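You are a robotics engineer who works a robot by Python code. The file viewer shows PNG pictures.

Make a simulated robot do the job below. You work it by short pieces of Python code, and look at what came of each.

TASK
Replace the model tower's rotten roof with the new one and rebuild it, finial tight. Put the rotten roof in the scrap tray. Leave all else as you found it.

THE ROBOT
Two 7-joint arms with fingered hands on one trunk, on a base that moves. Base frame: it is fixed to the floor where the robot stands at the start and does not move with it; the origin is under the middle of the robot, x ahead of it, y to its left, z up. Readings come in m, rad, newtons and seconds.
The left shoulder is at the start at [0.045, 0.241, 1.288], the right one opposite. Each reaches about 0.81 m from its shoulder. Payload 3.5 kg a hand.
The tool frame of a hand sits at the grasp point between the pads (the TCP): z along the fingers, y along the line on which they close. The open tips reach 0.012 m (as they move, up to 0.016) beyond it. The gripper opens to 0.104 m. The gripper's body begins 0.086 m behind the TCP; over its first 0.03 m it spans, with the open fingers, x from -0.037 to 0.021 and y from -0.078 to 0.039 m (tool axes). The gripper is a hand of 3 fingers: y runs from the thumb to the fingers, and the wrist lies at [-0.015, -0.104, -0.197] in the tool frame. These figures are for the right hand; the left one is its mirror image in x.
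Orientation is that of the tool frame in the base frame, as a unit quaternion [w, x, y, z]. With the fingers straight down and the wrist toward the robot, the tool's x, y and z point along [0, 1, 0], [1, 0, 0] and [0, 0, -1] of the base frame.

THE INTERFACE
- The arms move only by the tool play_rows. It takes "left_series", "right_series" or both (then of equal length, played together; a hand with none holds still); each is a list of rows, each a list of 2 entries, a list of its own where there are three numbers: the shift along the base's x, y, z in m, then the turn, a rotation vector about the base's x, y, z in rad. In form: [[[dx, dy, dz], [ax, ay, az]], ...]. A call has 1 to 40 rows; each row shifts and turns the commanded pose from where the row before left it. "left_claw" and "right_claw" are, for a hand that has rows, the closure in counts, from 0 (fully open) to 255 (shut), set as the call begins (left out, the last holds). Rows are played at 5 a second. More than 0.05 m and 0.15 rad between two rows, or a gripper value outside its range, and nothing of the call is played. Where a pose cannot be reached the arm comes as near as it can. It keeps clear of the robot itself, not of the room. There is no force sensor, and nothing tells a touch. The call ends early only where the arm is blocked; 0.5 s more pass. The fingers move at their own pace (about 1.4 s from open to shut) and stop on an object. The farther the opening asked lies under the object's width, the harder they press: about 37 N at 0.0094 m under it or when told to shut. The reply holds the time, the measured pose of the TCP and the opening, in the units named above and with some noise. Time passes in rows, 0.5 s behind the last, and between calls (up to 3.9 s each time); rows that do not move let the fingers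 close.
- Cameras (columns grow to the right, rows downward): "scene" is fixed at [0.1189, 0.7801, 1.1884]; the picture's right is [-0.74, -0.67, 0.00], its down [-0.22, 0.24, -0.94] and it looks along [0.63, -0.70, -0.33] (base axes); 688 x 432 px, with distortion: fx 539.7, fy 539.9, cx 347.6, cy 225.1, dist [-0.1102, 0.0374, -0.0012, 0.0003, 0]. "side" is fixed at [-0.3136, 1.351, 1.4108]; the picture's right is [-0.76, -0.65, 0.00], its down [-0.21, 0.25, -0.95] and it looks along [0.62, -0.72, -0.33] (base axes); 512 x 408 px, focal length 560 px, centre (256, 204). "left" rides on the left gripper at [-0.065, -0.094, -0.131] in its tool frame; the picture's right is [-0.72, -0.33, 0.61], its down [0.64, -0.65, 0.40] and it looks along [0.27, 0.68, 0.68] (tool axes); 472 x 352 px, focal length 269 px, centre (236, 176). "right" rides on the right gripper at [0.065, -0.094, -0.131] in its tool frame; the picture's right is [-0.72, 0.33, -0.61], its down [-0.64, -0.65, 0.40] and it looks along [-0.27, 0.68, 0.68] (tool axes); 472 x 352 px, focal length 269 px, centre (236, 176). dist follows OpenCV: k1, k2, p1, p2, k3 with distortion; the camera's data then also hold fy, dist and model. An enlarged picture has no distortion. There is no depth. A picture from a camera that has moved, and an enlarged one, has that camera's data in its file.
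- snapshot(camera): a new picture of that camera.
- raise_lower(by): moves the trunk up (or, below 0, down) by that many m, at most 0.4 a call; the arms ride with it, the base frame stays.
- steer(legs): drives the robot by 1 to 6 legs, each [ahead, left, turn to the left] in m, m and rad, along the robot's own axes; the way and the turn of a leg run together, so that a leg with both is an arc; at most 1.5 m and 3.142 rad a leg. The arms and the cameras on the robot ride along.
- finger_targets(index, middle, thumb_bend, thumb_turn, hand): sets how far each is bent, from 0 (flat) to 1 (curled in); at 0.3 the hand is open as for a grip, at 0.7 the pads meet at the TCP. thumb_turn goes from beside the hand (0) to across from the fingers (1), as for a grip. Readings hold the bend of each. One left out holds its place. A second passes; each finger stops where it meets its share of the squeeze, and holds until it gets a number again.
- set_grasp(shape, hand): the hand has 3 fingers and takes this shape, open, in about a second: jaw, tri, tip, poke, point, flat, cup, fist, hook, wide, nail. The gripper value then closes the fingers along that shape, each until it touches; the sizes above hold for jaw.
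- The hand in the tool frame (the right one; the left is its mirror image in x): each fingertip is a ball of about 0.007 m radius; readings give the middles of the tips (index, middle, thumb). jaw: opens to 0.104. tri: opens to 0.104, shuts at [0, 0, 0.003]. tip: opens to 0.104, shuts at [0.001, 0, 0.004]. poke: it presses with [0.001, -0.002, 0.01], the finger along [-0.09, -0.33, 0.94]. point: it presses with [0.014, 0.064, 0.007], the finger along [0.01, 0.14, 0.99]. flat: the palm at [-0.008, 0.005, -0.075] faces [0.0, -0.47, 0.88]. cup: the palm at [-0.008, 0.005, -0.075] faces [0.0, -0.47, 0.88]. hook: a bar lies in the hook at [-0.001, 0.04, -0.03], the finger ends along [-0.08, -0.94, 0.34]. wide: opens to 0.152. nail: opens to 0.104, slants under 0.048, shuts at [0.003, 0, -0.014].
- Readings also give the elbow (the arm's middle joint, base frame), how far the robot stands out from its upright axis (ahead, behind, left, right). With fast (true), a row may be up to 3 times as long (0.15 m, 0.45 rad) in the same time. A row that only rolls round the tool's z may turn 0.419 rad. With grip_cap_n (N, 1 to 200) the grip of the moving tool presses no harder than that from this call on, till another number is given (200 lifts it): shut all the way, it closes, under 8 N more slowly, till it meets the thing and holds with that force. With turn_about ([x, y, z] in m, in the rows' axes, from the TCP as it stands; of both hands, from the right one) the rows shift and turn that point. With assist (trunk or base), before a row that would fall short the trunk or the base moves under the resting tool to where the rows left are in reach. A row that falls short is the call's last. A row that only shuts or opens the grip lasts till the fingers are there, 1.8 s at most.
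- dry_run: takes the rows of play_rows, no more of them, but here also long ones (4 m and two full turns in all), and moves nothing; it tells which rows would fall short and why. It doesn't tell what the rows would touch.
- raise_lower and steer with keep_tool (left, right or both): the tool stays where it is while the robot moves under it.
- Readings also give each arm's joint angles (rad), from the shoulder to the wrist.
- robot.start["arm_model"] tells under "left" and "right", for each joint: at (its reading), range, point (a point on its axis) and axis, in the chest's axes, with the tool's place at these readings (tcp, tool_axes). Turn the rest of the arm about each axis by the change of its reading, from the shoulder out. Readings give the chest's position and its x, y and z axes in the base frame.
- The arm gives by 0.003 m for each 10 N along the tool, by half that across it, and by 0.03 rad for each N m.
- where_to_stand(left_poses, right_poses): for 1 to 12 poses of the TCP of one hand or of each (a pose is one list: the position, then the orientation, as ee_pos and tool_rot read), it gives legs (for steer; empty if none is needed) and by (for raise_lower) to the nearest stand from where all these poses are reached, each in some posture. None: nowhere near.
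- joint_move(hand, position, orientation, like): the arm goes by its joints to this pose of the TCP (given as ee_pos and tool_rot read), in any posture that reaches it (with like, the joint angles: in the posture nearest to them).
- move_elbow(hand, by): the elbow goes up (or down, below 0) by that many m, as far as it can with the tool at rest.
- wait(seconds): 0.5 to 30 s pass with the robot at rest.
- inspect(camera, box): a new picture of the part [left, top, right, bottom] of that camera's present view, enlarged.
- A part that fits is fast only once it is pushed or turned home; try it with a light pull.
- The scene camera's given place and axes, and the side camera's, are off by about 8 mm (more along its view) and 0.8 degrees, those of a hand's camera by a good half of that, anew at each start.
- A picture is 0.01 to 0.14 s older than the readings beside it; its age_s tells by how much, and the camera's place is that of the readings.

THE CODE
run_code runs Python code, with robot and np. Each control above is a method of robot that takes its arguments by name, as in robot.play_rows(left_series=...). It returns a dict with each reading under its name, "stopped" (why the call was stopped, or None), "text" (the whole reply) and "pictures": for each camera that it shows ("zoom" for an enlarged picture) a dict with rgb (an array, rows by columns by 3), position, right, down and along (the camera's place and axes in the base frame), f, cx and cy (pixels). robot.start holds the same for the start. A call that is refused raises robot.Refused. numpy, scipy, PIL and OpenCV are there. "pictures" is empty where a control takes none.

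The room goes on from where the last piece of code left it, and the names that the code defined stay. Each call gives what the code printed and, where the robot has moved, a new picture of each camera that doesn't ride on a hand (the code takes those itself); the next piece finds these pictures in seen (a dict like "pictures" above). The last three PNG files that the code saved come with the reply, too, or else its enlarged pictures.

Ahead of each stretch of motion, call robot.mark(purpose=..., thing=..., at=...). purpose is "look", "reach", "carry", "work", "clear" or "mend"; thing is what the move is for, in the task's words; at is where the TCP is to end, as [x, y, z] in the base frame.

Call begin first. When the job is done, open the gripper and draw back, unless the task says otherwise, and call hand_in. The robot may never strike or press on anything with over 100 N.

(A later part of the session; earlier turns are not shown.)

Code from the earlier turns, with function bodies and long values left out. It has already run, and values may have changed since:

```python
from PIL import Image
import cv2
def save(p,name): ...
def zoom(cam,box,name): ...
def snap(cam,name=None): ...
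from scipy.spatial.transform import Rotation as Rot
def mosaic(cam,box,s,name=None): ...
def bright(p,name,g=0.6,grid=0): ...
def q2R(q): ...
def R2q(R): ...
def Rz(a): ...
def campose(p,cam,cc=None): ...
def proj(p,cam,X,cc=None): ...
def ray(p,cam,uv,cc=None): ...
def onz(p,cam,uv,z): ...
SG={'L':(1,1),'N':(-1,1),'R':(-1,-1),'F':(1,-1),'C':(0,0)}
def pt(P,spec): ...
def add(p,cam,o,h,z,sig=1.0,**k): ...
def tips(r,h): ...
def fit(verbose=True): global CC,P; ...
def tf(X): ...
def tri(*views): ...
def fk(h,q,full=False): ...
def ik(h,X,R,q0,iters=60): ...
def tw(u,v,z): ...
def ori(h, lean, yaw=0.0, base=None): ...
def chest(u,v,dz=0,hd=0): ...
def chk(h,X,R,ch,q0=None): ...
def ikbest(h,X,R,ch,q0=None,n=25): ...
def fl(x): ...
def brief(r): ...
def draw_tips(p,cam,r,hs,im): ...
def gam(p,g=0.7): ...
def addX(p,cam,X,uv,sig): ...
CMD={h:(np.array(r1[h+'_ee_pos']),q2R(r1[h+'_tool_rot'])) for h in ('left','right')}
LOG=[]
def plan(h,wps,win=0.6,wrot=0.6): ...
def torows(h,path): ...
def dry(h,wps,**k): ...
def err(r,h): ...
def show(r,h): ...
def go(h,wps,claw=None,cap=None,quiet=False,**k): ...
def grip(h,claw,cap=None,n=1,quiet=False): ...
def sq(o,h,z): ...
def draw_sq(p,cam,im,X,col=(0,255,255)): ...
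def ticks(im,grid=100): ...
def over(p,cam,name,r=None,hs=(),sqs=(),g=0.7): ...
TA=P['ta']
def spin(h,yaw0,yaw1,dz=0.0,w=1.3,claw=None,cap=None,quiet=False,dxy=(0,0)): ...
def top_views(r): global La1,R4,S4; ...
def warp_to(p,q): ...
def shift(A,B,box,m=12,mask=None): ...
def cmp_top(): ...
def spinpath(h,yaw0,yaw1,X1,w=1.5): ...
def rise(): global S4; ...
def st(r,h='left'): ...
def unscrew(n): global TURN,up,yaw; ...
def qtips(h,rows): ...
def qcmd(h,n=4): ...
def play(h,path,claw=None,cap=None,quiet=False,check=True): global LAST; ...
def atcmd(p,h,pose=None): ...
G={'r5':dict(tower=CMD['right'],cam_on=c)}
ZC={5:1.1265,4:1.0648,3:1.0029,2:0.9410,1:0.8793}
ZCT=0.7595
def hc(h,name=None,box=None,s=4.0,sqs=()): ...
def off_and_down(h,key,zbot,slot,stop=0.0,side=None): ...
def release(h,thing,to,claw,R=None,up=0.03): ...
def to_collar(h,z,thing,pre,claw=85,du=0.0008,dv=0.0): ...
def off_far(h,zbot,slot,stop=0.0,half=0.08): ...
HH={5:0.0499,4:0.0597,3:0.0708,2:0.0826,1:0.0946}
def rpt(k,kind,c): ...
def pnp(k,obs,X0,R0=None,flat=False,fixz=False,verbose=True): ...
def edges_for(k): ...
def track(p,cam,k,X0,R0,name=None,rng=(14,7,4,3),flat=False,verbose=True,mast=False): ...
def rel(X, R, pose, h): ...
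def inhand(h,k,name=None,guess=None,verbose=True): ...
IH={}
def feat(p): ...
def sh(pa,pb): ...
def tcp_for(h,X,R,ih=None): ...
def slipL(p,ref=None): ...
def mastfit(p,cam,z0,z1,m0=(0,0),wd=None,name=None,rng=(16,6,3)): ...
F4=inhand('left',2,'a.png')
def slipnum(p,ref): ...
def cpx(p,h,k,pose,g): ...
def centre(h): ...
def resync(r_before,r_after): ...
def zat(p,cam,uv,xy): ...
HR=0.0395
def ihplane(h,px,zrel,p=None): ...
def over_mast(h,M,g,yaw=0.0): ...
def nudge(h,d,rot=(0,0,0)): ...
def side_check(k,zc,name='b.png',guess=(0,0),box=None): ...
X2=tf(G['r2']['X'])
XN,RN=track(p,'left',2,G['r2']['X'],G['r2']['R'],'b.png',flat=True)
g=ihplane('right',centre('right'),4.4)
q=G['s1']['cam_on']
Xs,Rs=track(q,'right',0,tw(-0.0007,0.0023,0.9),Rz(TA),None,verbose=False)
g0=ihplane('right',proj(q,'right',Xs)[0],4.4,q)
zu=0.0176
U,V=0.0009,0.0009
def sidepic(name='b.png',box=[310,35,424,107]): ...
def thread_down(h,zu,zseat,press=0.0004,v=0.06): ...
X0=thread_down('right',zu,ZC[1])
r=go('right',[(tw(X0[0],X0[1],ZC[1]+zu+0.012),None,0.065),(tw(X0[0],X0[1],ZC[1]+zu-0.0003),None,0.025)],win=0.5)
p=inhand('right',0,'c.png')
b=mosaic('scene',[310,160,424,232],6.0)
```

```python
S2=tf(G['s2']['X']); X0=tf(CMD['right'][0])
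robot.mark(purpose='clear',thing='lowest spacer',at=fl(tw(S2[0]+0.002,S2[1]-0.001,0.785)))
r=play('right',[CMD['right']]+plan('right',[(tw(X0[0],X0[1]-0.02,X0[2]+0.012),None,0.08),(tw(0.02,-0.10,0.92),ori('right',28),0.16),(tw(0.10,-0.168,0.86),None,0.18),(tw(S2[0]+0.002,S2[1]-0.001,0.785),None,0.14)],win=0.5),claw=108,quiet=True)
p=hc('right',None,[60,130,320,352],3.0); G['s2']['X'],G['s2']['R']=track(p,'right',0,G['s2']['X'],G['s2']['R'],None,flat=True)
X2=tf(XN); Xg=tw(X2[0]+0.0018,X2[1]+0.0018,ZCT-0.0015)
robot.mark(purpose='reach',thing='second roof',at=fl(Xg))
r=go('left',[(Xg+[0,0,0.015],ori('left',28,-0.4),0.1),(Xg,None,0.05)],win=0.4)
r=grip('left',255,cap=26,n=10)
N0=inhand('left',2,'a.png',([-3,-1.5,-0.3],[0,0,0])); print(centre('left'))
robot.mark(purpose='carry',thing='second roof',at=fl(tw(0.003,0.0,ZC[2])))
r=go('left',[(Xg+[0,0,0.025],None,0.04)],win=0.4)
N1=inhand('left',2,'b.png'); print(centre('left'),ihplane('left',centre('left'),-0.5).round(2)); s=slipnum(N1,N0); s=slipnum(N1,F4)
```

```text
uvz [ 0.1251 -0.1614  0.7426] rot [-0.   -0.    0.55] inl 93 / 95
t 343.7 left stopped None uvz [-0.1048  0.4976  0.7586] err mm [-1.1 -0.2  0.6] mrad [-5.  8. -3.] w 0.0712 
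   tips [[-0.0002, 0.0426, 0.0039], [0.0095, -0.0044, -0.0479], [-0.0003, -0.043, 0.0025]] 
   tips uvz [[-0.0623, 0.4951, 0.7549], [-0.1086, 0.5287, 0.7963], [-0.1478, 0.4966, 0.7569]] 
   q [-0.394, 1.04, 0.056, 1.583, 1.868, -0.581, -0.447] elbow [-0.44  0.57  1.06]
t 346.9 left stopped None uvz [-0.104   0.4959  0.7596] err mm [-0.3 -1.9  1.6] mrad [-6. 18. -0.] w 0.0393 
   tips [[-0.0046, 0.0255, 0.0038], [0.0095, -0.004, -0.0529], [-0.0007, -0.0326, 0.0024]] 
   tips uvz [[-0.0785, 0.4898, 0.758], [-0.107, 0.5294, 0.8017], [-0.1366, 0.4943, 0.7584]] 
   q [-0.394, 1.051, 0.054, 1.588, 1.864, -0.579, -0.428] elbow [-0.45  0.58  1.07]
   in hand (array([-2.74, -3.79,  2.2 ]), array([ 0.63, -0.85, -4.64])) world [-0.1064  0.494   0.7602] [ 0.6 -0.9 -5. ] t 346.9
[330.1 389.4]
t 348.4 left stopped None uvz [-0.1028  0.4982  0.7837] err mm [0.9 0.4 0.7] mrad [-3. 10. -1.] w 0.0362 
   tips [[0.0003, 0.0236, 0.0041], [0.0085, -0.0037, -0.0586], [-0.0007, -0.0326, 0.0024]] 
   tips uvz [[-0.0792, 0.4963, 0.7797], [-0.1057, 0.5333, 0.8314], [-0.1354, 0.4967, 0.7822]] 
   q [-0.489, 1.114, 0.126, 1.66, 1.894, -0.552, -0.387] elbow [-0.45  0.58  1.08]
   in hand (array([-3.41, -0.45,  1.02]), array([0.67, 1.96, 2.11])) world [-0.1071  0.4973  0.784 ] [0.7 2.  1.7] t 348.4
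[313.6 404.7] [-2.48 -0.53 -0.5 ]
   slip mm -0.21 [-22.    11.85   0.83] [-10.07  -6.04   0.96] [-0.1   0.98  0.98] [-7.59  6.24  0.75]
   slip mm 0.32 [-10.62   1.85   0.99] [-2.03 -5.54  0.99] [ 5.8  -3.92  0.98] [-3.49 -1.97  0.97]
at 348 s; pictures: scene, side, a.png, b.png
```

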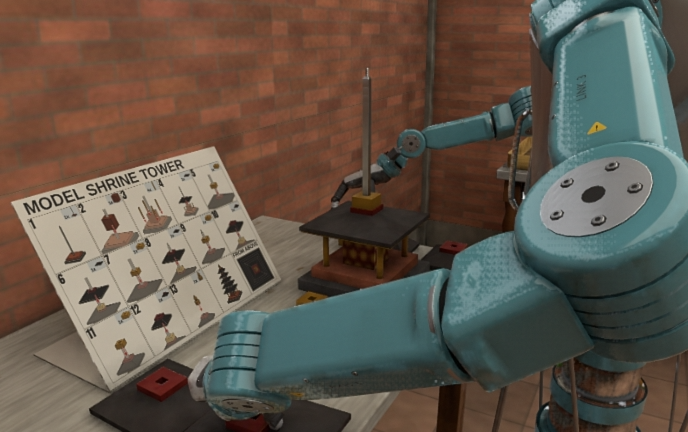

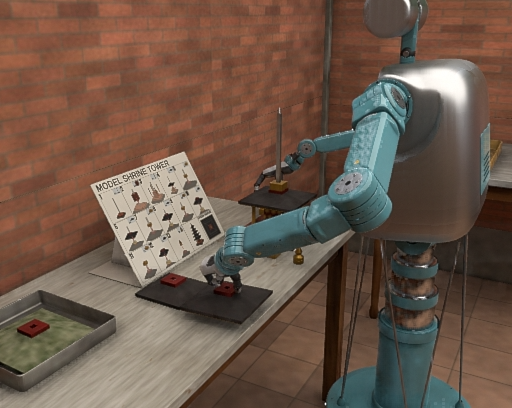

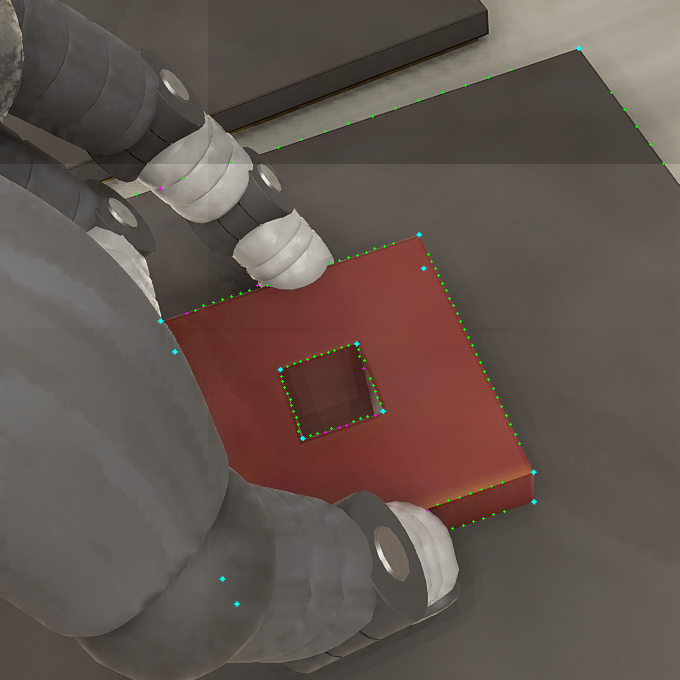

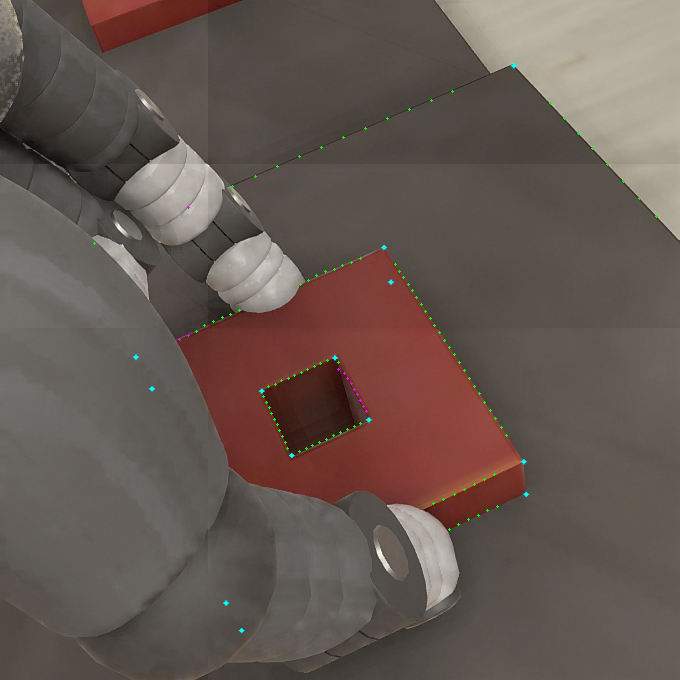

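```python
CMD['left']=(CMD['left'][0],Rot.from_rotvec(Rz(TA)@np.array([-0.005,0.009,-0.001])).as_matrix()@CMD['left'][1])
ML=np.array([0.5,-0.3])
def roof_goal(h,M,zunder,zrel):
    g=ihplane(h,centre(h),zrel); return tcp_for(h,tw(M[0]/1000,M[1]/1000,zunder+HR),Rz(TA),(g,IH[h][1]))
Xt,Rt=roof_goal('left',ML,1.143,-0.3); T=tf(Xt); print(T)
w=[(CMD['left'][0]+[0,0,0.04],None,0.08),(tw(-0.07,0.45,0.90),None,0.15),(tw(0.0,0.28,1.06),Rt,0.16),(tw(T[0],0.165,T[2]+0.012),None,0.15),(tw(T[0],0.10,T[2]+0.019),None,0.13),(tw(T[0],T[1],T[2]+0.017),None,0.11),(Xt,None,0.04)]
r=go('left',w,win=0.7)
N2=inhand('left',2,'a.png'); print(centre('left'),ihplane('left',centre('left'),-0.3).round(2)); s=slipnum(N2,N1)
b=sidepic('b.png',[310,30,424,102]); print(proj(b,'scene',[tw(SG[c][0]*HH[2],SG[c][1]*HH[2],1.143+HR-0.0288) for c in 'LNR']).round(1))
```

```text
[3.10890146e-03 1.25422625e-04 1.18288366e+00]
t 355.8 left stopped None uvz [3.6000e-03 2.0000e-04 1.1817e+00] err mm [ 0.4  0.1 -1.2] mrad [-2.  2.  3.] w 0.036 
   tips [[0.0001, 0.0241, 0.004], [0.0085, -0.0037, -0.0586], [-0.0003, -0.0325, 0.0026]] 
   tips uvz [[0.0277, -0.0024, 1.1789], [-0.0005, 0.036, 1.2288], [-0.0289, -0.0002, 1.1785]] 
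   q [1.669, 0.227, -1.063, 1.916, 1.002, -1.607, 1.646] elbow [-0.1   0.36  1.21]
   in hand (array([-2.99, -0.05,  0.44]), array([0.35, 1.12, 0.58])) world [1.0000e-04 2.0000e-04 1.1832e+00] [-0.3 -0.8 -1.5] t 355.8
[311.  405.5] [-2.55 -0.08 -0.3 ]
   slip mm 0.42 [0.75 1.34 0.99] [-5.    5.45  0.95] [-6.18  4.05  0.97] [ 0.21 -0.1   0.99]
[[-36.7 180.8]
 [480.8 190.6]
 [702.2 165.6]]
at 356 s; pictures: scene, side, a.png, b.png
```

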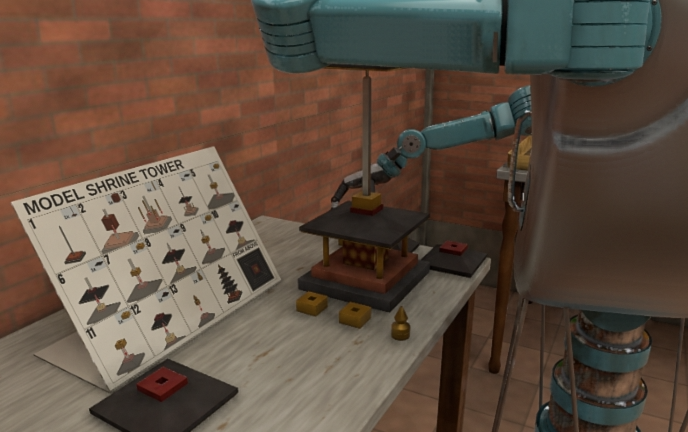

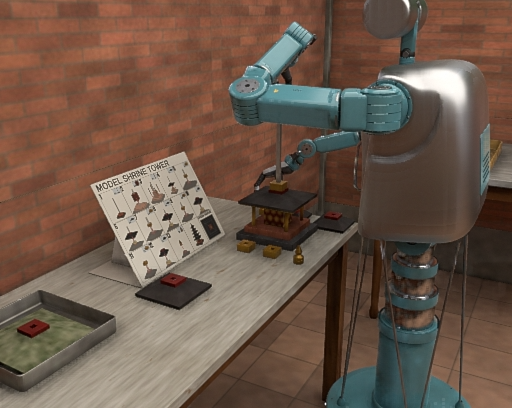

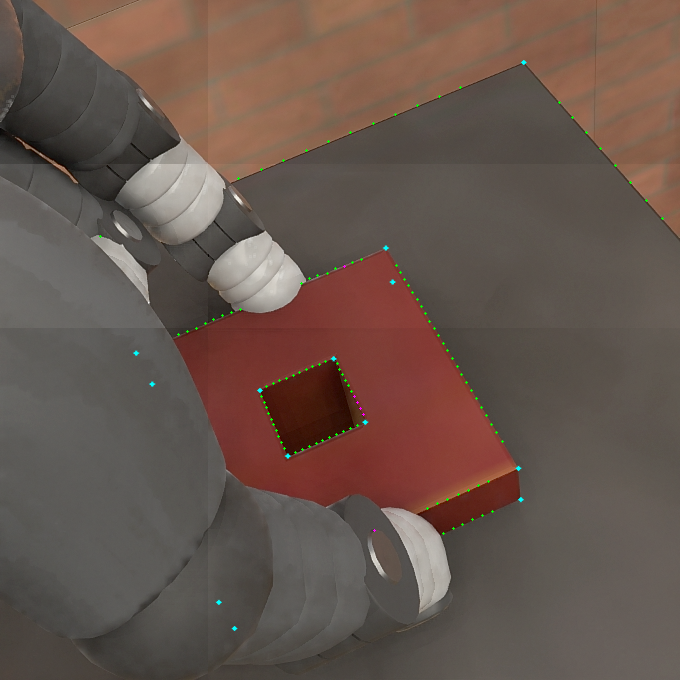

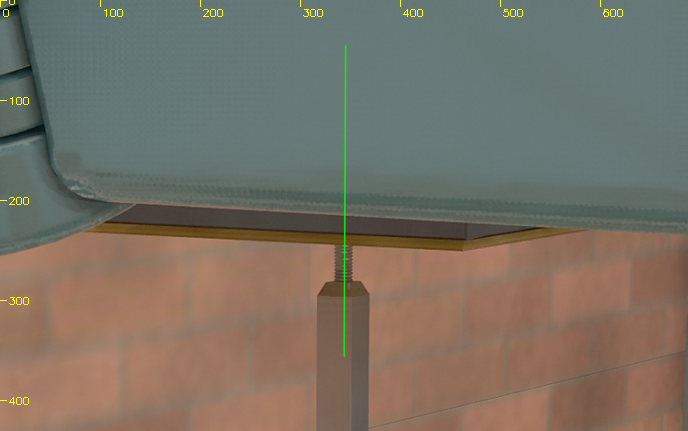

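```python
def thread_roof(h,k,M,zrel,dv=0.0,v=0.055):
    Xt,Rt=roof_goal(h,M,1.139,zrel)
    r=go(h,[(Xt,Rt,0.015,0.1),(Xt-[0,0,0.011],None,0.028)],win=0.3,quiet=True); e=err(r,h)[0]*1000; print('stud in, err',e.round(1))
    if e[2]>2.6: raise RuntimeError('held up on the stud')
    r=go(h,[(Xt-[0,0,0.029],None,0.028)],win=0.3,quiet=True); e=err(r,h)[0]*1000; print('past shoulder, err',e.round(1))
    p=inhand(h,k,'c.png'); print(centre(h))
    if e[2]>2.6: raise RuntimeError('held up on the shoulder')
    T=tf(Xt); zs=T[2]-(1.139+HR)+ZC[k]
    r=go(h,[(tw(T[0],T[1]+dv,zs+0.014),None,v),(tw(T[0],T[1]+dv,zs-0.0005),None,0.025)],win=0.6)
    p=inhand(h,k,'a.png'); print(centre(h)); return r
r=thread_roof('left',2,ML,-0.3,dv=-0.001)
b=mosaic('scene',[290,140,440,290],4.0); over(b,'scene','b.png',None,[],[('t','h1','ze1'),('t','h2','ze2')]);
```

```text
stud in, err [-0.9 -2.4 -0. ]
past shoulder, err [-1.3 -0.7  0.7]
   in hand (array([-2.82,  0.6 ,  0.02]), array([ 0.77,  0.41, -0.95])) world [2.0000e-04 4.0000e-04 1.1498e+00] [ 0.4 -0.7 -1.5] t 358.6
[307.4 407.5]
t 363.5 left stopped None uvz [ 2.100e-03 -6.000e-04  9.421e-01] err mm [-0.9  0.6  1.3] mrad [-6. -1. -5.] w 0.0361 
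   tips [[0.0004, 0.0239, 0.0037], [0.0085, -0.0037, -0.0586], [-0.0003, -0.0321, 0.0035]] 
   tips uvz [[0.0261, -0.0024, 0.9391], [-0.002, 0.035, 0.9894], [-0.0299, -0.0021, 0.9385]] 
   q [1.225, 0.33, -1.428, 1.963, 0.464, -1.276, 1.768] elbow [-0.13  0.38  1.08]
   in hand (array([-2.48, -0.28, -0.45]), array([0.8 , 1.03, 0.77])) world [ 6.000e-04 -1.500e-03  9.404e-01] [ 0.4 -0.1  0.2] t 363.5
[312.1 405.2]
at 364 s; pictures: scene, side, c.png, a.png, b.png
```

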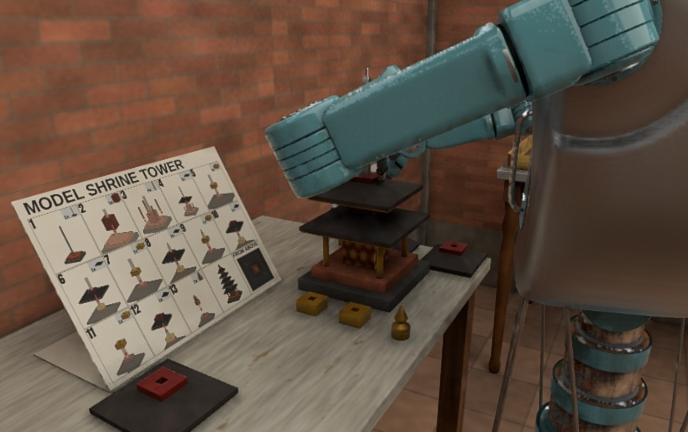

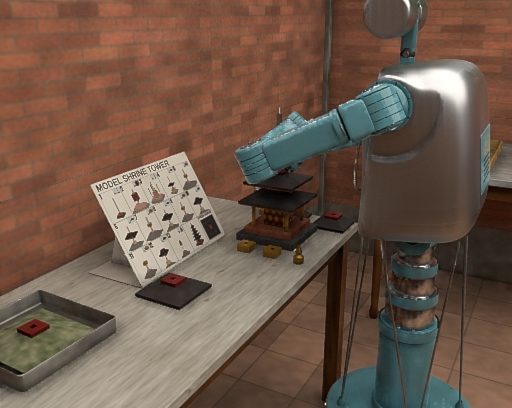

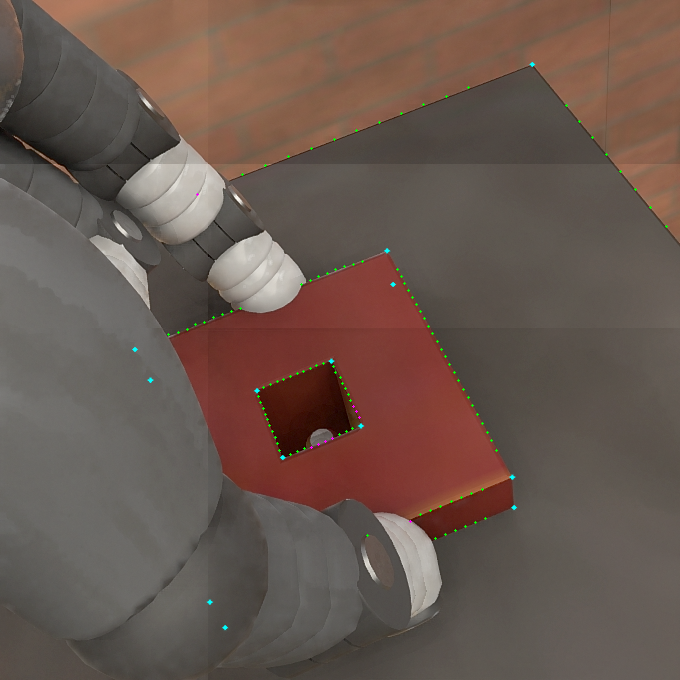

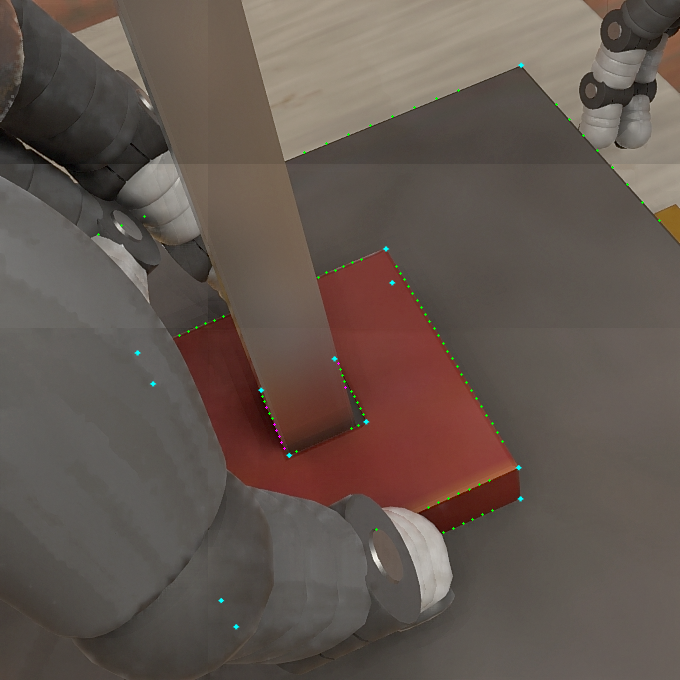

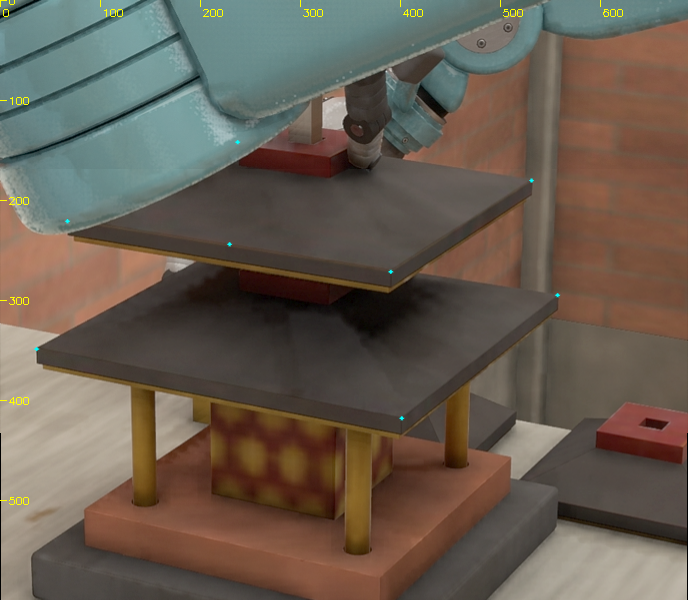

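```python
X3=tf(G['r3']['X']); X0=tf(CMD['left'][0])
robot.mark(purpose='clear',thing='second roof',at=fl(tw(X3[0]+0.004,X3[1]+0.001,0.80)))
r=play('left',[CMD['left']]+plan('left',[(tw(X0[0],X0[1]+0.012,X0[2]+0.022),None,0.07),(tw(0.0,0.09,0.985),ori('left',28),0.16),(tw(0.02,0.30,0.92),None,0.22),(tw(X3[0]+0.002,X3[1]-0.02,0.82),ori('left',28,-1.5),0.22),(tw(X3[0]+0.004,X3[1]+0.001,0.80),None,0.12)],win=0.5),claw=85,quiet=True)
p=hc('left',None,[150,100,450,352],3.0); XN,RN=track(p,'left',3,G['r3']['X'],G['r3']['R'],None,flat=True)
S2=tf(G['s2']['X']); zu=0.0176
Xg=tw(S2[0]+0.0012,S2[1]-0.0014,0.7205+zu)
robot.mark(purpose='reach',thing='second spacer',at=fl(Xg))
r=go('right',[(Xg+[0,0,0.015],ori('right',28,0.5),0.1),(Xg,None,0.05)],win=0.4)
r=grip('right',255,cap=18,n=4)
p=inhand('right',0,'c.png',([-2,1.5,4.5],[0,0,0])); g=ihplane('right',centre('right'),4.4); print(centre('right'),g.round(2))
MR=np.array([-1.1,2.3]); U,V=(MR-g[:2])/1000; yw=-IH['right'][1][2]
robot.mark(purpose='carry',thing='second spacer',at=fl(tw(U,V,ZC[2]+zu)))
r=go('right',[(Xg+[0,0,0.04],None,0.09),(tw(0.08,-0.165,0.92),None,0.2),(tw(0.02,-0.125,1.10),ori('right',28,yw),0.2),(tw(U,-0.06,1.162+zu),None,0.17),(tw(U,V,1.158+zu),None,0.11),(tw(U,V,1.142+zu),None,0.05)],win=0.6)
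b=sidepic(); print(proj(b,'scene',[tw(SG[c][0]*.0209,SG[c][1]*.0209,1.142) for c in 'LNR']).round(1))
p=inhand('right',0,'a.png'); print(centre('right'),ihplane('right',centre('right'),4.4).round(2))
```

```text
uvz [0.0662 0.4839 0.7607] rot [ 0.01  0.01 -1.45] inl 135 / 140
t 370.5 right stopped None uvz [ 0.1275 -0.1614  0.7381] err mm [ 1.2  1.4 -0. ] mrad [ 4.  6. -3.] w 0.0593 
   tips [[0.0066, 0.0361, 0.0039], [-0.0111, 0.0366, 0.0036], [0.0004, -0.0379, 0.0028]] 
   tips uvz [[0.1636, -0.1535, 0.7376], [0.1641, -0.1692, 0.7295], [0.0896, -0.1599, 0.736]] 
   q [0.778, 0.661, -0.995, 1.103, 1.332, -0.463, 0.255] elbow [-0.22 -0.33  1.02]
t 372.5 right stopped None uvz [ 0.1274 -0.1614  0.7378] err mm [ 1.1  1.4 -0.3] mrad [ 5.  4. -1.] w 0.0347 
   tips [[0.0062, 0.0242, 0.0047], [-0.0111, 0.025, 0.0038], [-0.0006, -0.0277, 0.0036]] 
   tips uvz [[0.1515, -0.1535, 0.7365], [0.1524, -0.1691, 0.7291], [0.0997, -0.1604, 0.7344]] 
   q [0.778, 0.661, -0.995, 1.103, 1.332, -0.463, 0.255] elbow [-0.22 -0.34  1.02]
   in hand (array([-1.87, -0.07,  4.85]), array([-1.15,  0.54, -0.73])) world [ 0.1244 -0.1629  0.7429] [-1.2  0.5 -0.2] t 372.5
[322.2 380.6] [-1.57 -0.06  4.4 ]
t 377.2 right stopped None uvz [-0.0012  0.0039  1.1588] err mm [-1.6  1.6 -0.8] mrad [-1.  9. -1.] w 0.0349 
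   tips [[0.0062, 0.0242, 0.0047], [-0.0111, 0.025, 0.0038], [-0.0006, -0.0277, 0.0036]] 
   tips uvz [[0.0229, 0.0119, 1.1573], [0.0238, -0.0038, 1.15], [-0.0289, 0.0048, 1.1556]] 
   q [1.503, 0.67, -0.883, 2.176, 1.173, -1.592, 1.494] elbow [-0.14 -0.34  1.18]
[[250.5 185.7]
 [375.7 188.6]
 [436.7 181.2]]
   in hand (array([-2.05, -0.02,  5.32]), array([-1.27,  0.64, -0.81])) world [-0.0016  0.0023  1.1649] [-1.3  0.6 -0.1] t 377.2
[322.2 379.8] [-1.44 -0.01  4.4 ]
at 377 s; pictures: scene, side, c.png, b.png, a.png
```

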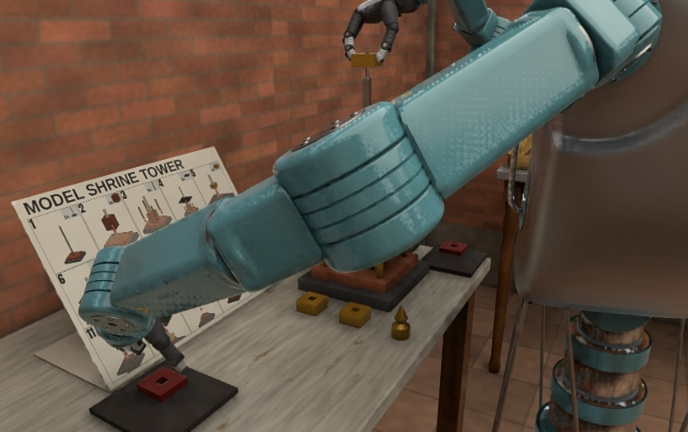

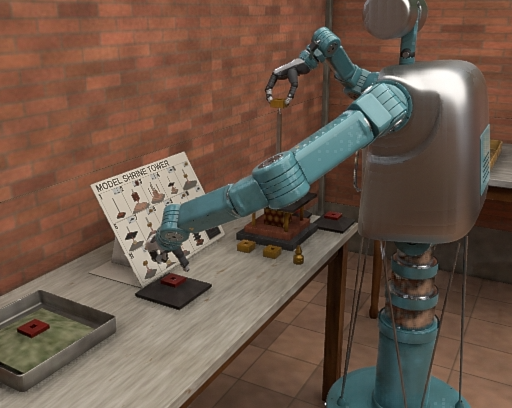

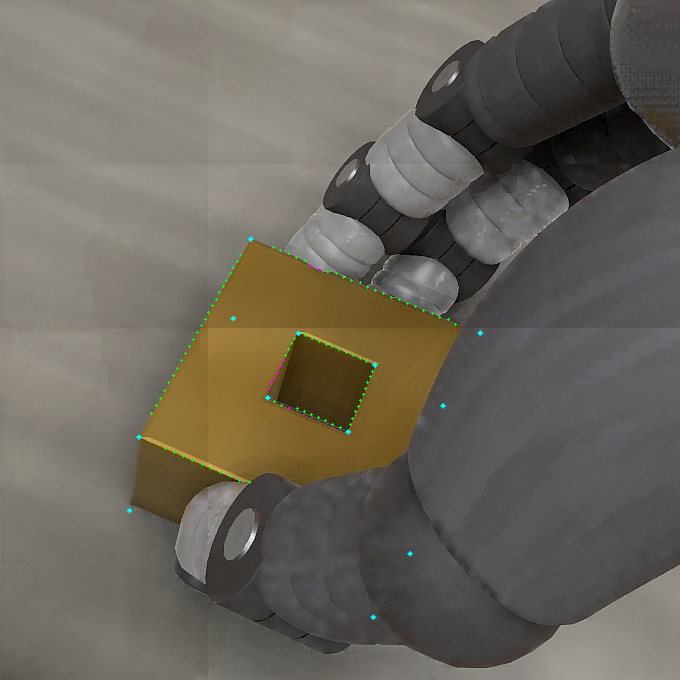

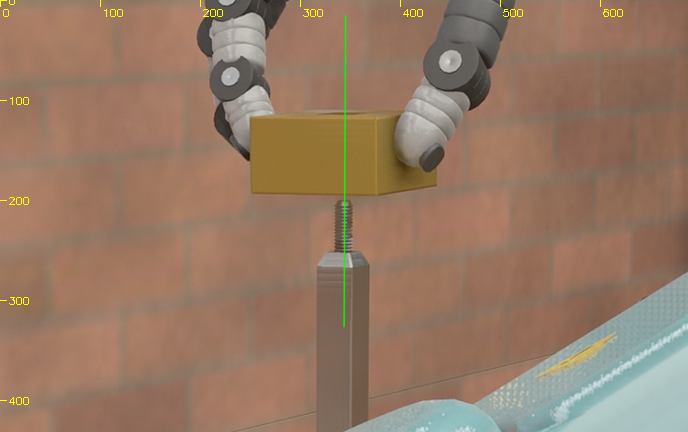

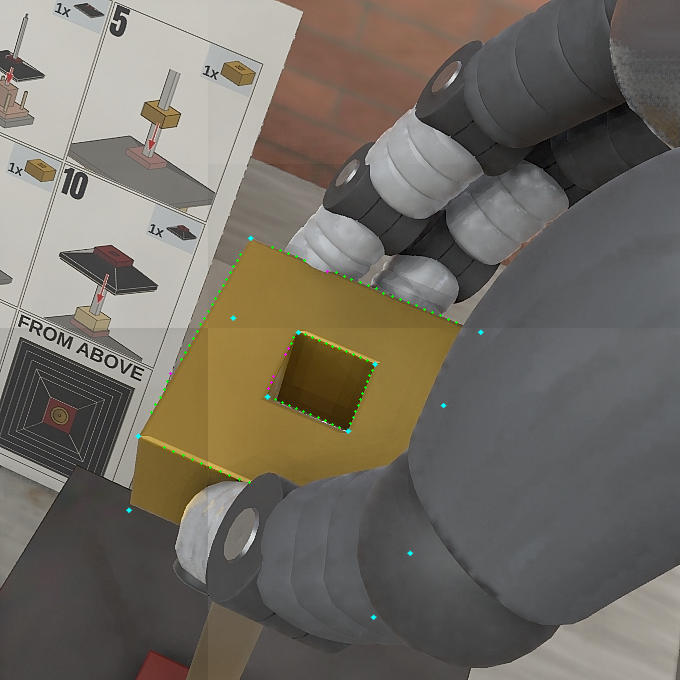

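```python
zu=0.0182
X0=thread_down('right',zu,ZC[2])
r=go('right',[(tw(X0[0],X0[1],ZC[2]+zu+0.012),None,0.065),(tw(X0[0],X0[1],ZC[2]+zu-0.0004),None,0.025)],win=0.5)
p=inhand('right',0,'c.png'); print(centre('right'),ihplane('right',centre('right'),4.4).round(2))
T4=tf(G['r4']['table'][0])
robot.mark(purpose='clear',thing='second spacer',at=fl(tw(T4[0],T4[1],0.805)))
X0=tf(CMD['right'][0])
r=play('right',[CMD['right']]+plan('right',[(tw(X0[0],X0[1]-0.02,X0[2]+0.012),None,0.08),(tw(-0.01,-0.10,0.98),ori('right',28),0.16),(tw(-0.08,-0.175,0.89),None,0.18),(tw(T4[0],T4[1],0.805),None,0.14)],win=0.5),claw=95,quiet=True)
p=hc('right',None,[40,110,320,352],3.0); G['r4']['X'],G['r4']['R']=track(p,'right',4,tw(-0.1285,-0.1685,ZCT),Rz(TA),'b.png',flat=True)
b=mosaic('scene',[290,110,440,260],4.0); over(b,'scene','a.png',None,[],[('t','h1','ze1'),('t','h2','ze2')]);
```

```text
past shoulder, err [-0.5  0.1 -2.3]
t 382.9 right stopped None uvz [7.000e-04 1.300e-03 9.589e-01] err mm [ 0.2 -1.1  0.1] mrad [-1.  3. -0.] w 0.0341 
   tips [[0.0062, 0.0242, 0.0047], [-0.0093, 0.0235, 0.0043], [-0.0006, -0.0277, 0.0036]] 
   tips uvz [[0.0248, 0.0092, 0.9576], [0.0243, -0.0046, 0.9507], [-0.027, 0.0021, 0.9555]] 
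   q [1.031, 0.782, -1.119, 2.227, 0.649, -1.213, 1.491] elbow [-0.2  -0.36  1.07]
   in hand (array([-2.26,  0.07,  5.4 ]), array([ 0.45,  0.32, -0.56])) world [-0.0018  0.0024  0.9642] [0.5 0.3 0.2] t 382.9
[321.3 380.4] [-1.6   0.08  4.4 ]
  uvz [-0.1273 -0.1676  0.7624] rot [-0.08 -0.37 -0.9 ] inl 148 / 156
at 387 s; pictures: scene, side, c.png, b.png, a.png
```

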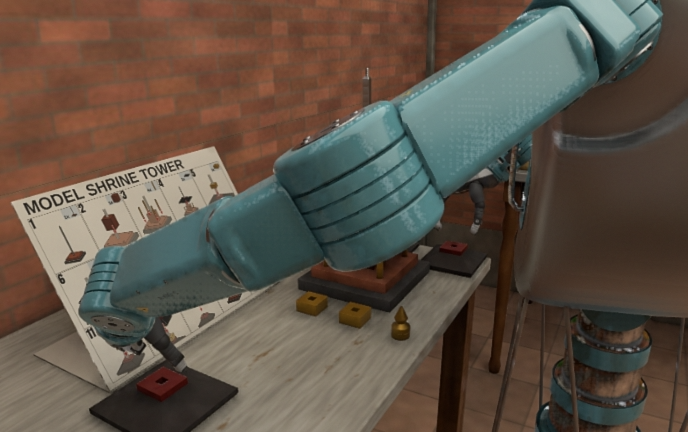

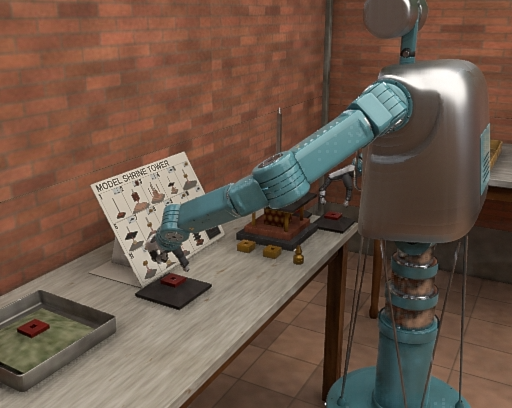

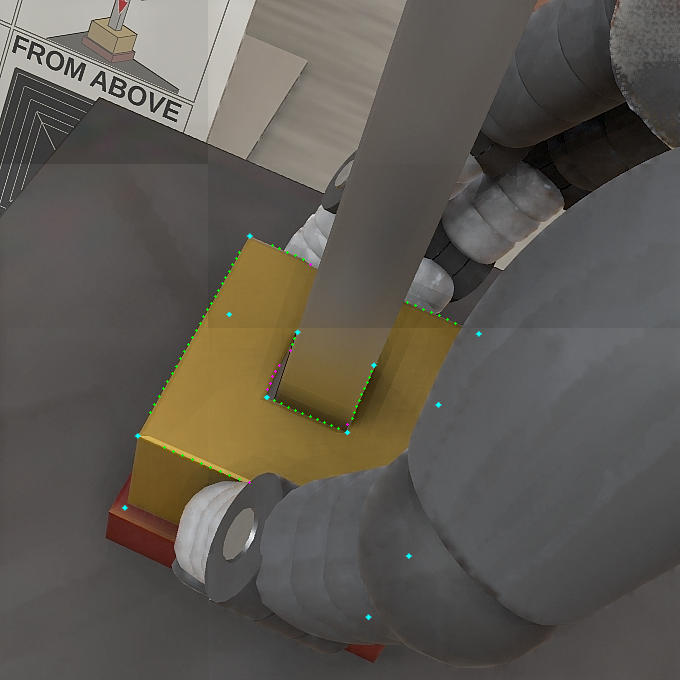

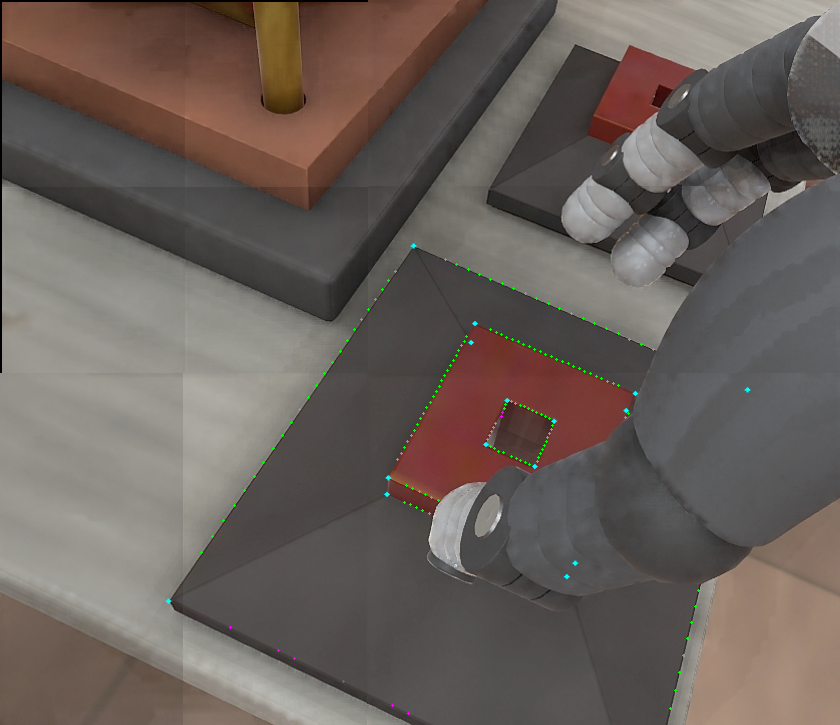

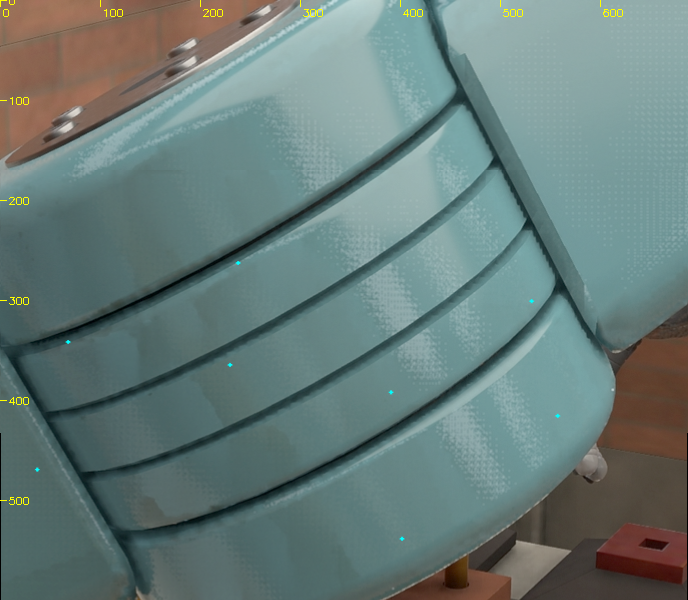

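```python
X3=tf(XN); Xg=tw(X3[0]+0.0018,X3[1]+0.0014,ZCT-0.0015)
robot.mark(purpose='reach',thing='third roof',at=fl(Xg))
r=go('left',[(Xg+[0,0,0.015],ori('left',28,-1.4),0.1),(Xg,None,0.05)],win=0.4)
r=grip('left',255,cap=24,n=10)
N0=inhand('left',3,'a.png',([-3,-1.5,0.3],[0,0,0])); print(centre('left'))
robot.mark(purpose='carry',thing='third roof',at=fl(tw(0.003,0.0,ZC[3])))
r=go('left',[(Xg+[0,0,0.025],None,0.04)],win=0.4)
N1=inhand('left',3,'b.png'); print(centre('left'),ihplane('left',centre('left'),0).round(2)); s=slipnum(N1,N0); s=slipnum(N1,F4)
```

```text
t 388.8 left stopped None uvz [0.0669 0.4843 0.758 ] err mm [-1.1 -1.  -0. ] mrad [ 2. -1. -1.] w 0.0689 
   tips [[0.0003, 0.0411, 0.0043], [0.0089, -0.0039, -0.0484], [-0.0003, -0.0427, 0.003]] 
   tips uvz [[0.108, 0.4815, 0.7541], [0.0638, 0.5149, 0.7966], [0.0242, 0.4837, 0.7554]] 
   q [0.812, 0.986, -1.145, 0.981, 2.293, -0.564, -0.607] elbow [-0.27  0.55  1.07]
t 392.1 left stopped None uvz [0.0686 0.4825 0.7602] err mm [ 0.6 -2.8  2.2] mrad [ 0. -6. -6.] w 0.0357 
   tips [[-0.0015, 0.0228, 0.004], [0.0078, -0.0025, -0.0578], [-0.0023, -0.0338, 0.0032]] 
   tips uvz [[0.0913, 0.4786, 0.7575], [0.0668, 0.5166, 0.8076], [0.0347, 0.48, 0.7582]] 
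   q [0.81, 0.988, -1.138, 0.984, 2.297, -0.564, -0.616] elbow [-0.27  0.55  1.07]
   in hand (array([-5.16, -3.01,  2.02]), array([0.41, 1.07, 1.13])) world [0.0628 0.4824 0.76  ] [ 0.4  1.1 -0.3] t 392.1
[331.4 404. ]
t 393.8 left stopped None uvz [0.0675 0.4841 0.7815] err mm [-0.5 -1.2 -1.5] mrad [4. 1. 1.] w 0.0359 
   tips [[0.0009, 0.0234, 0.004], [0.0082, -0.0021, -0.0597], [-0.0031, -0.0327, 0.0028]] 
   tips uvz [[0.0908, 0.4824, 0.7775], [0.0662, 0.5192, 0.8305], [0.0347, 0.4808, 0.7805]] 
   q [0.848, 1.056, -1.175, 1.089, 2.243, -0.546, -0.503] elbow [-0.28  0.56  1.09]
   in hand (array([-4.59, -2.86,  1.31]), array([2.75, 2.96, 4.42])) world [0.0634 0.4825 0.7843] [2.8 2.9 3. ] t 393.8
[329.9 403.8] [-3.81 -2.95  0.  ]
   slip mm -0.41 [-8.8   4.35  0.98] [ 0.22 -8.7   0.98] [ 2.96 -3.99  0.98] [-0.16  2.46  0.96]
   slip mm -1.8 [0.04 3.44 0.96] [ 17.81 -10.71   0.95] [17.    0.18  0.97] [0.56 4.77 0.98]
at 394 s; pictures: scene, side, a.png, b.png
```

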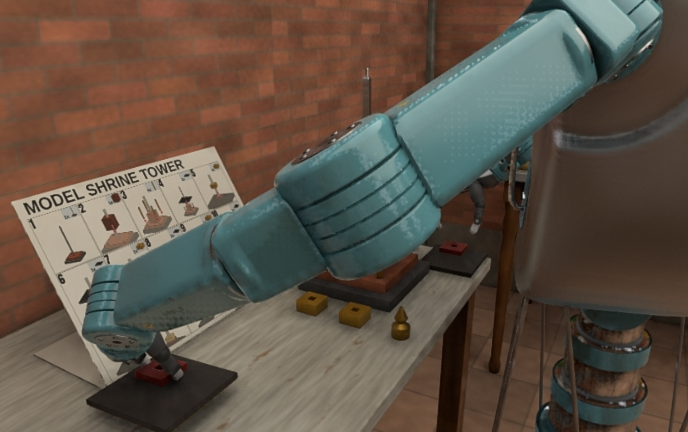

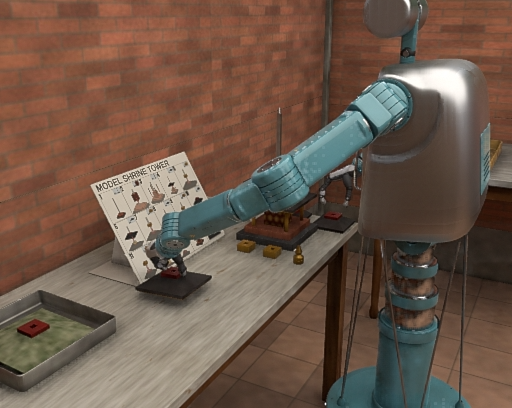

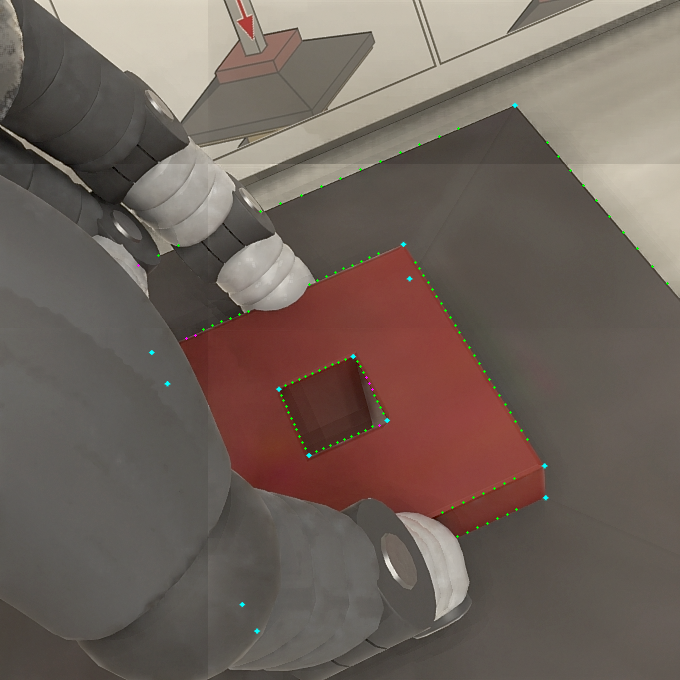

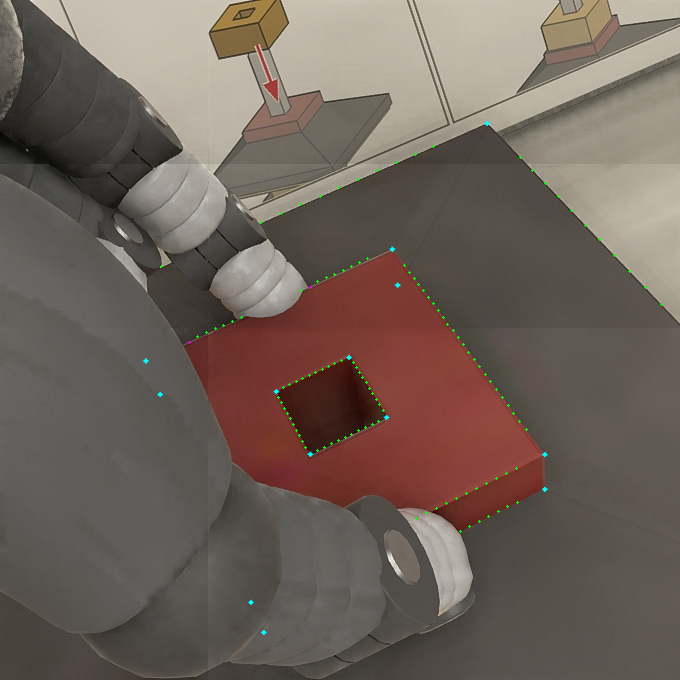

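```python
ML=np.array([0.5,-0.5])
Xt,Rt=roof_goal('left',ML,1.144,0.3); T=tf(Xt); print(T)
w=[(CMD['left'][0]+[0,0,0.03]-Rz(TA)@[0.01,0,0],None,0.08),(tw(0.04,0.43,0.90),None,0.14),(tw(0.015,0.27,1.06),Rt,0.15),(tw(T[0],0.15,T[2]+0.012),None,0.15),(tw(T[0],0.09,T[2]+0.019),None,0.13),(tw(T[0],T[1],T[2]+0.017),None,0.11),(Xt,None,0.04)]
r=go('left',w,win=0.7)
N2=inhand('left',3,'a.png'); print(centre('left'),ihplane('left',centre('left'),0.3).round(2)); s=slipnum(N2,N1)
b=sidepic('b.png',[310,30,424,102]); print(proj(b,'scene',[tw(SG[c][0]*HH[3],SG[c][1]*HH[3],1.144+HR-0.0288) for c in 'LNR']).round(1))
```

```text
[0.0047164  0.00209645 1.18327952]
t 400.4 left stopped None uvz [0.0033 0.0019 1.1821] err mm [-1.4 -0.2 -1.2] mrad [ 2. -1.  1.] w 0.0336 
   tips [[0.0001, 0.0222, 0.0045], [0.0082, -0.0021, -0.0597], [0.001, -0.0325, 0.0034]] 
   tips uvz [[0.0255, -0.002, 1.1794], [0.0015, 0.0396, 1.2292], [-0.0289, 0.0035, 1.1769]] 
   q [1.845, 0.349, -1.286, 1.948, 1.119, -1.342, 1.73] elbow [-0.11  0.39  1.26]
   in hand (array([-3.99, -1.68,  0.62]), array([3.22, 1.65, 0.24])) world [6.0000e-04 8.0000e-04 1.1838e+00] [ 0.5 -1.4 -4.1] t 400.4
[322.4 405.8] [-3.79 -1.7   0.3 ]
   slip mm 1.65 [2.59 4.09 0.98] [-13.77  14.11   0.93] [-17.24   7.22   0.9 ] [ 0.15 -0.22  0.98]
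[[ 19.2 176.1]
 [459.4 184. ]
 [652.6 163.2]]
at 400 s; pictures: scene, side, a.png, b.png
```

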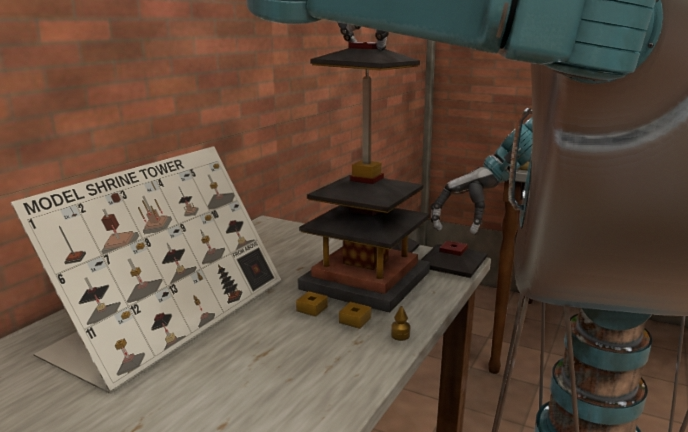

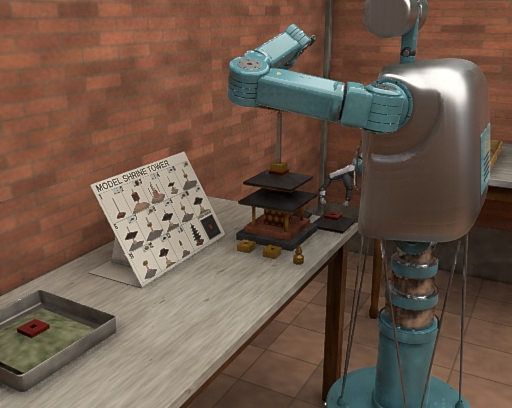

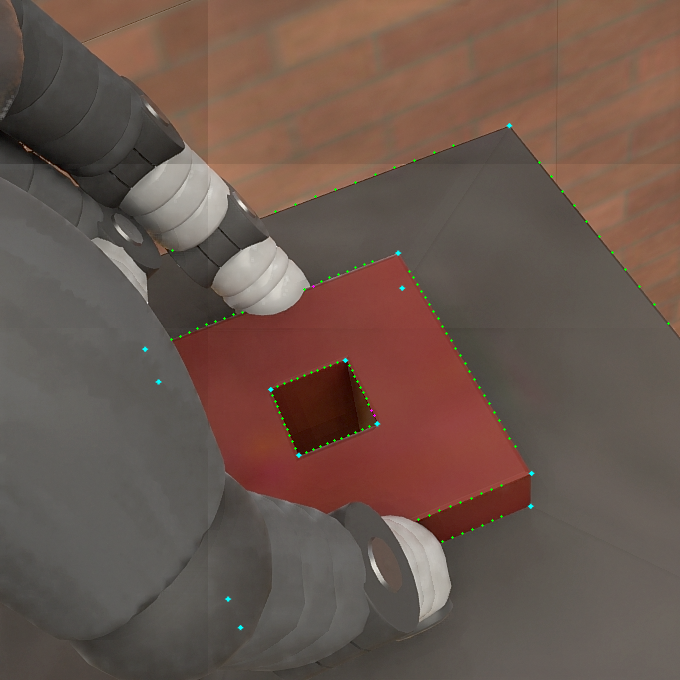

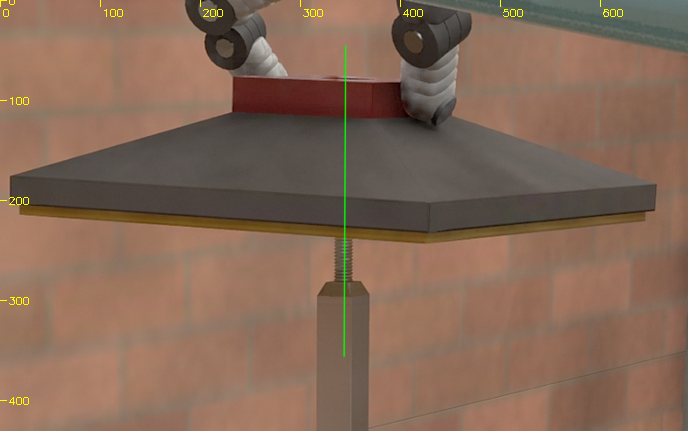

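```python
def thread_roof(h,k,M,zrel,dv=0.0,v=0.055):
    Xt,Rt=roof_goal(h,M,1.139,zrel)
    r=go(h,[(Xt,Rt,0.015,0.12),(Xt-[0,0,0.011],None,0.028)],win=0.3,quiet=True); e=err(r,h)[0]*1000; print('stud in, err',e.round(1))
    if e[2]>2.6: raise RuntimeError('held up on the stud')
    inhand(h,k,None); wr=np.degrees(Rot.from_matrix(Rz(-TA)@IH['R']).as_rotvec())
    if np.abs(wr).max()>1.5:
        Xt,Rt=roof_goal(h,M,1.139,zrel); w=[(Xt-[0,0,0.015],Rt,0.02,0.12),(Xt-[0,0,0.029],None,0.028)]
    else: w=[(Xt-[0,0,0.029],None,0.028)]
    r=go(h,w,win=0.3,quiet=True); e=err(r,h)[0]*1000; print('past shoulder, err',e.round(1))
    p=inhand(h,k,'c.png'); print(centre(h))
    if e[2]>2.6: raise RuntimeError('held up on the shoulder')
    T=tf(Xt); zs=T[2]-(1.139+HR)+ZC[k]
    r=go(h,[(tw(T[0],T[1]+dv,zs+0.014),None,v),(tw(T[0],T[1]+dv,zs-0.0005),None,0.025)] if k<5 else [(tw(T[0],T[1]+dv,zs-0.0005),None,0.028)],win=0.6)
    p=inhand(h,k,'a.png'); print(centre(h)); return r
r=thread_roof('left',3,ML,0.3,dv=-0.0007)
b=mosaic('scene',[290,110,440,260],4.0); over(b,'scene','b.png',None,[],[('t','h1','ze1'),('t','h2','ze2'),('t','h3','ze3')]);
```

```text
stud in, err [-0.7 -0.6 -1.3]
   in hand (array([-3.9 , -1.71,  0.45]), array([3.33, 1.59, 0.22])) world [ 4.0000e-04 -5.0000e-04  1.1676e+00] [ 0.1 -0.1 -0. ] t 402.3
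past shoulder, err [ 0.5 -1.1 -0.3]
   in hand (array([-3.95, -1.73,  0.57]), array([4.48, 1.57, 0.17])) world [ 3.0000e-04 -5.0000e-04  1.1498e+00] [ 1.3 -0.1 -0.1] t 403.6
[322.7 405.7]
t 407.4 left stopped None uvz [0.0039 0.     1.0039] err mm [-0.4 -0.4  1.8] mrad [ 1.  5. -4.] w 0.0337 
   tips [[0.0012, 0.0232, 0.0039], [0.0082, -0.0021, -0.0597], [0.001, -0.0325, 0.0034]] 
   tips uvz [[0.0272, -0.0011, 1.0005], [0.001, 0.038, 1.0507], [-0.0285, -0.0006, 0.9997]] 
   q [1.527, 0.363, -1.559, 2.032, 0.644, -1.222, 1.962] elbow [-0.11  0.39  1.16]
   in hand (array([-3.48, -1.44, -0.07]), array([3.4 , 1.43, 0.34])) world [ 8.000e-04 -1.000e-03  1.002e+00] [ 0.2 -0.2  0.1] t 407.4
[320.6 406. ]
at 407 s; pictures: scene, side, c.png, a.png, b.png
```

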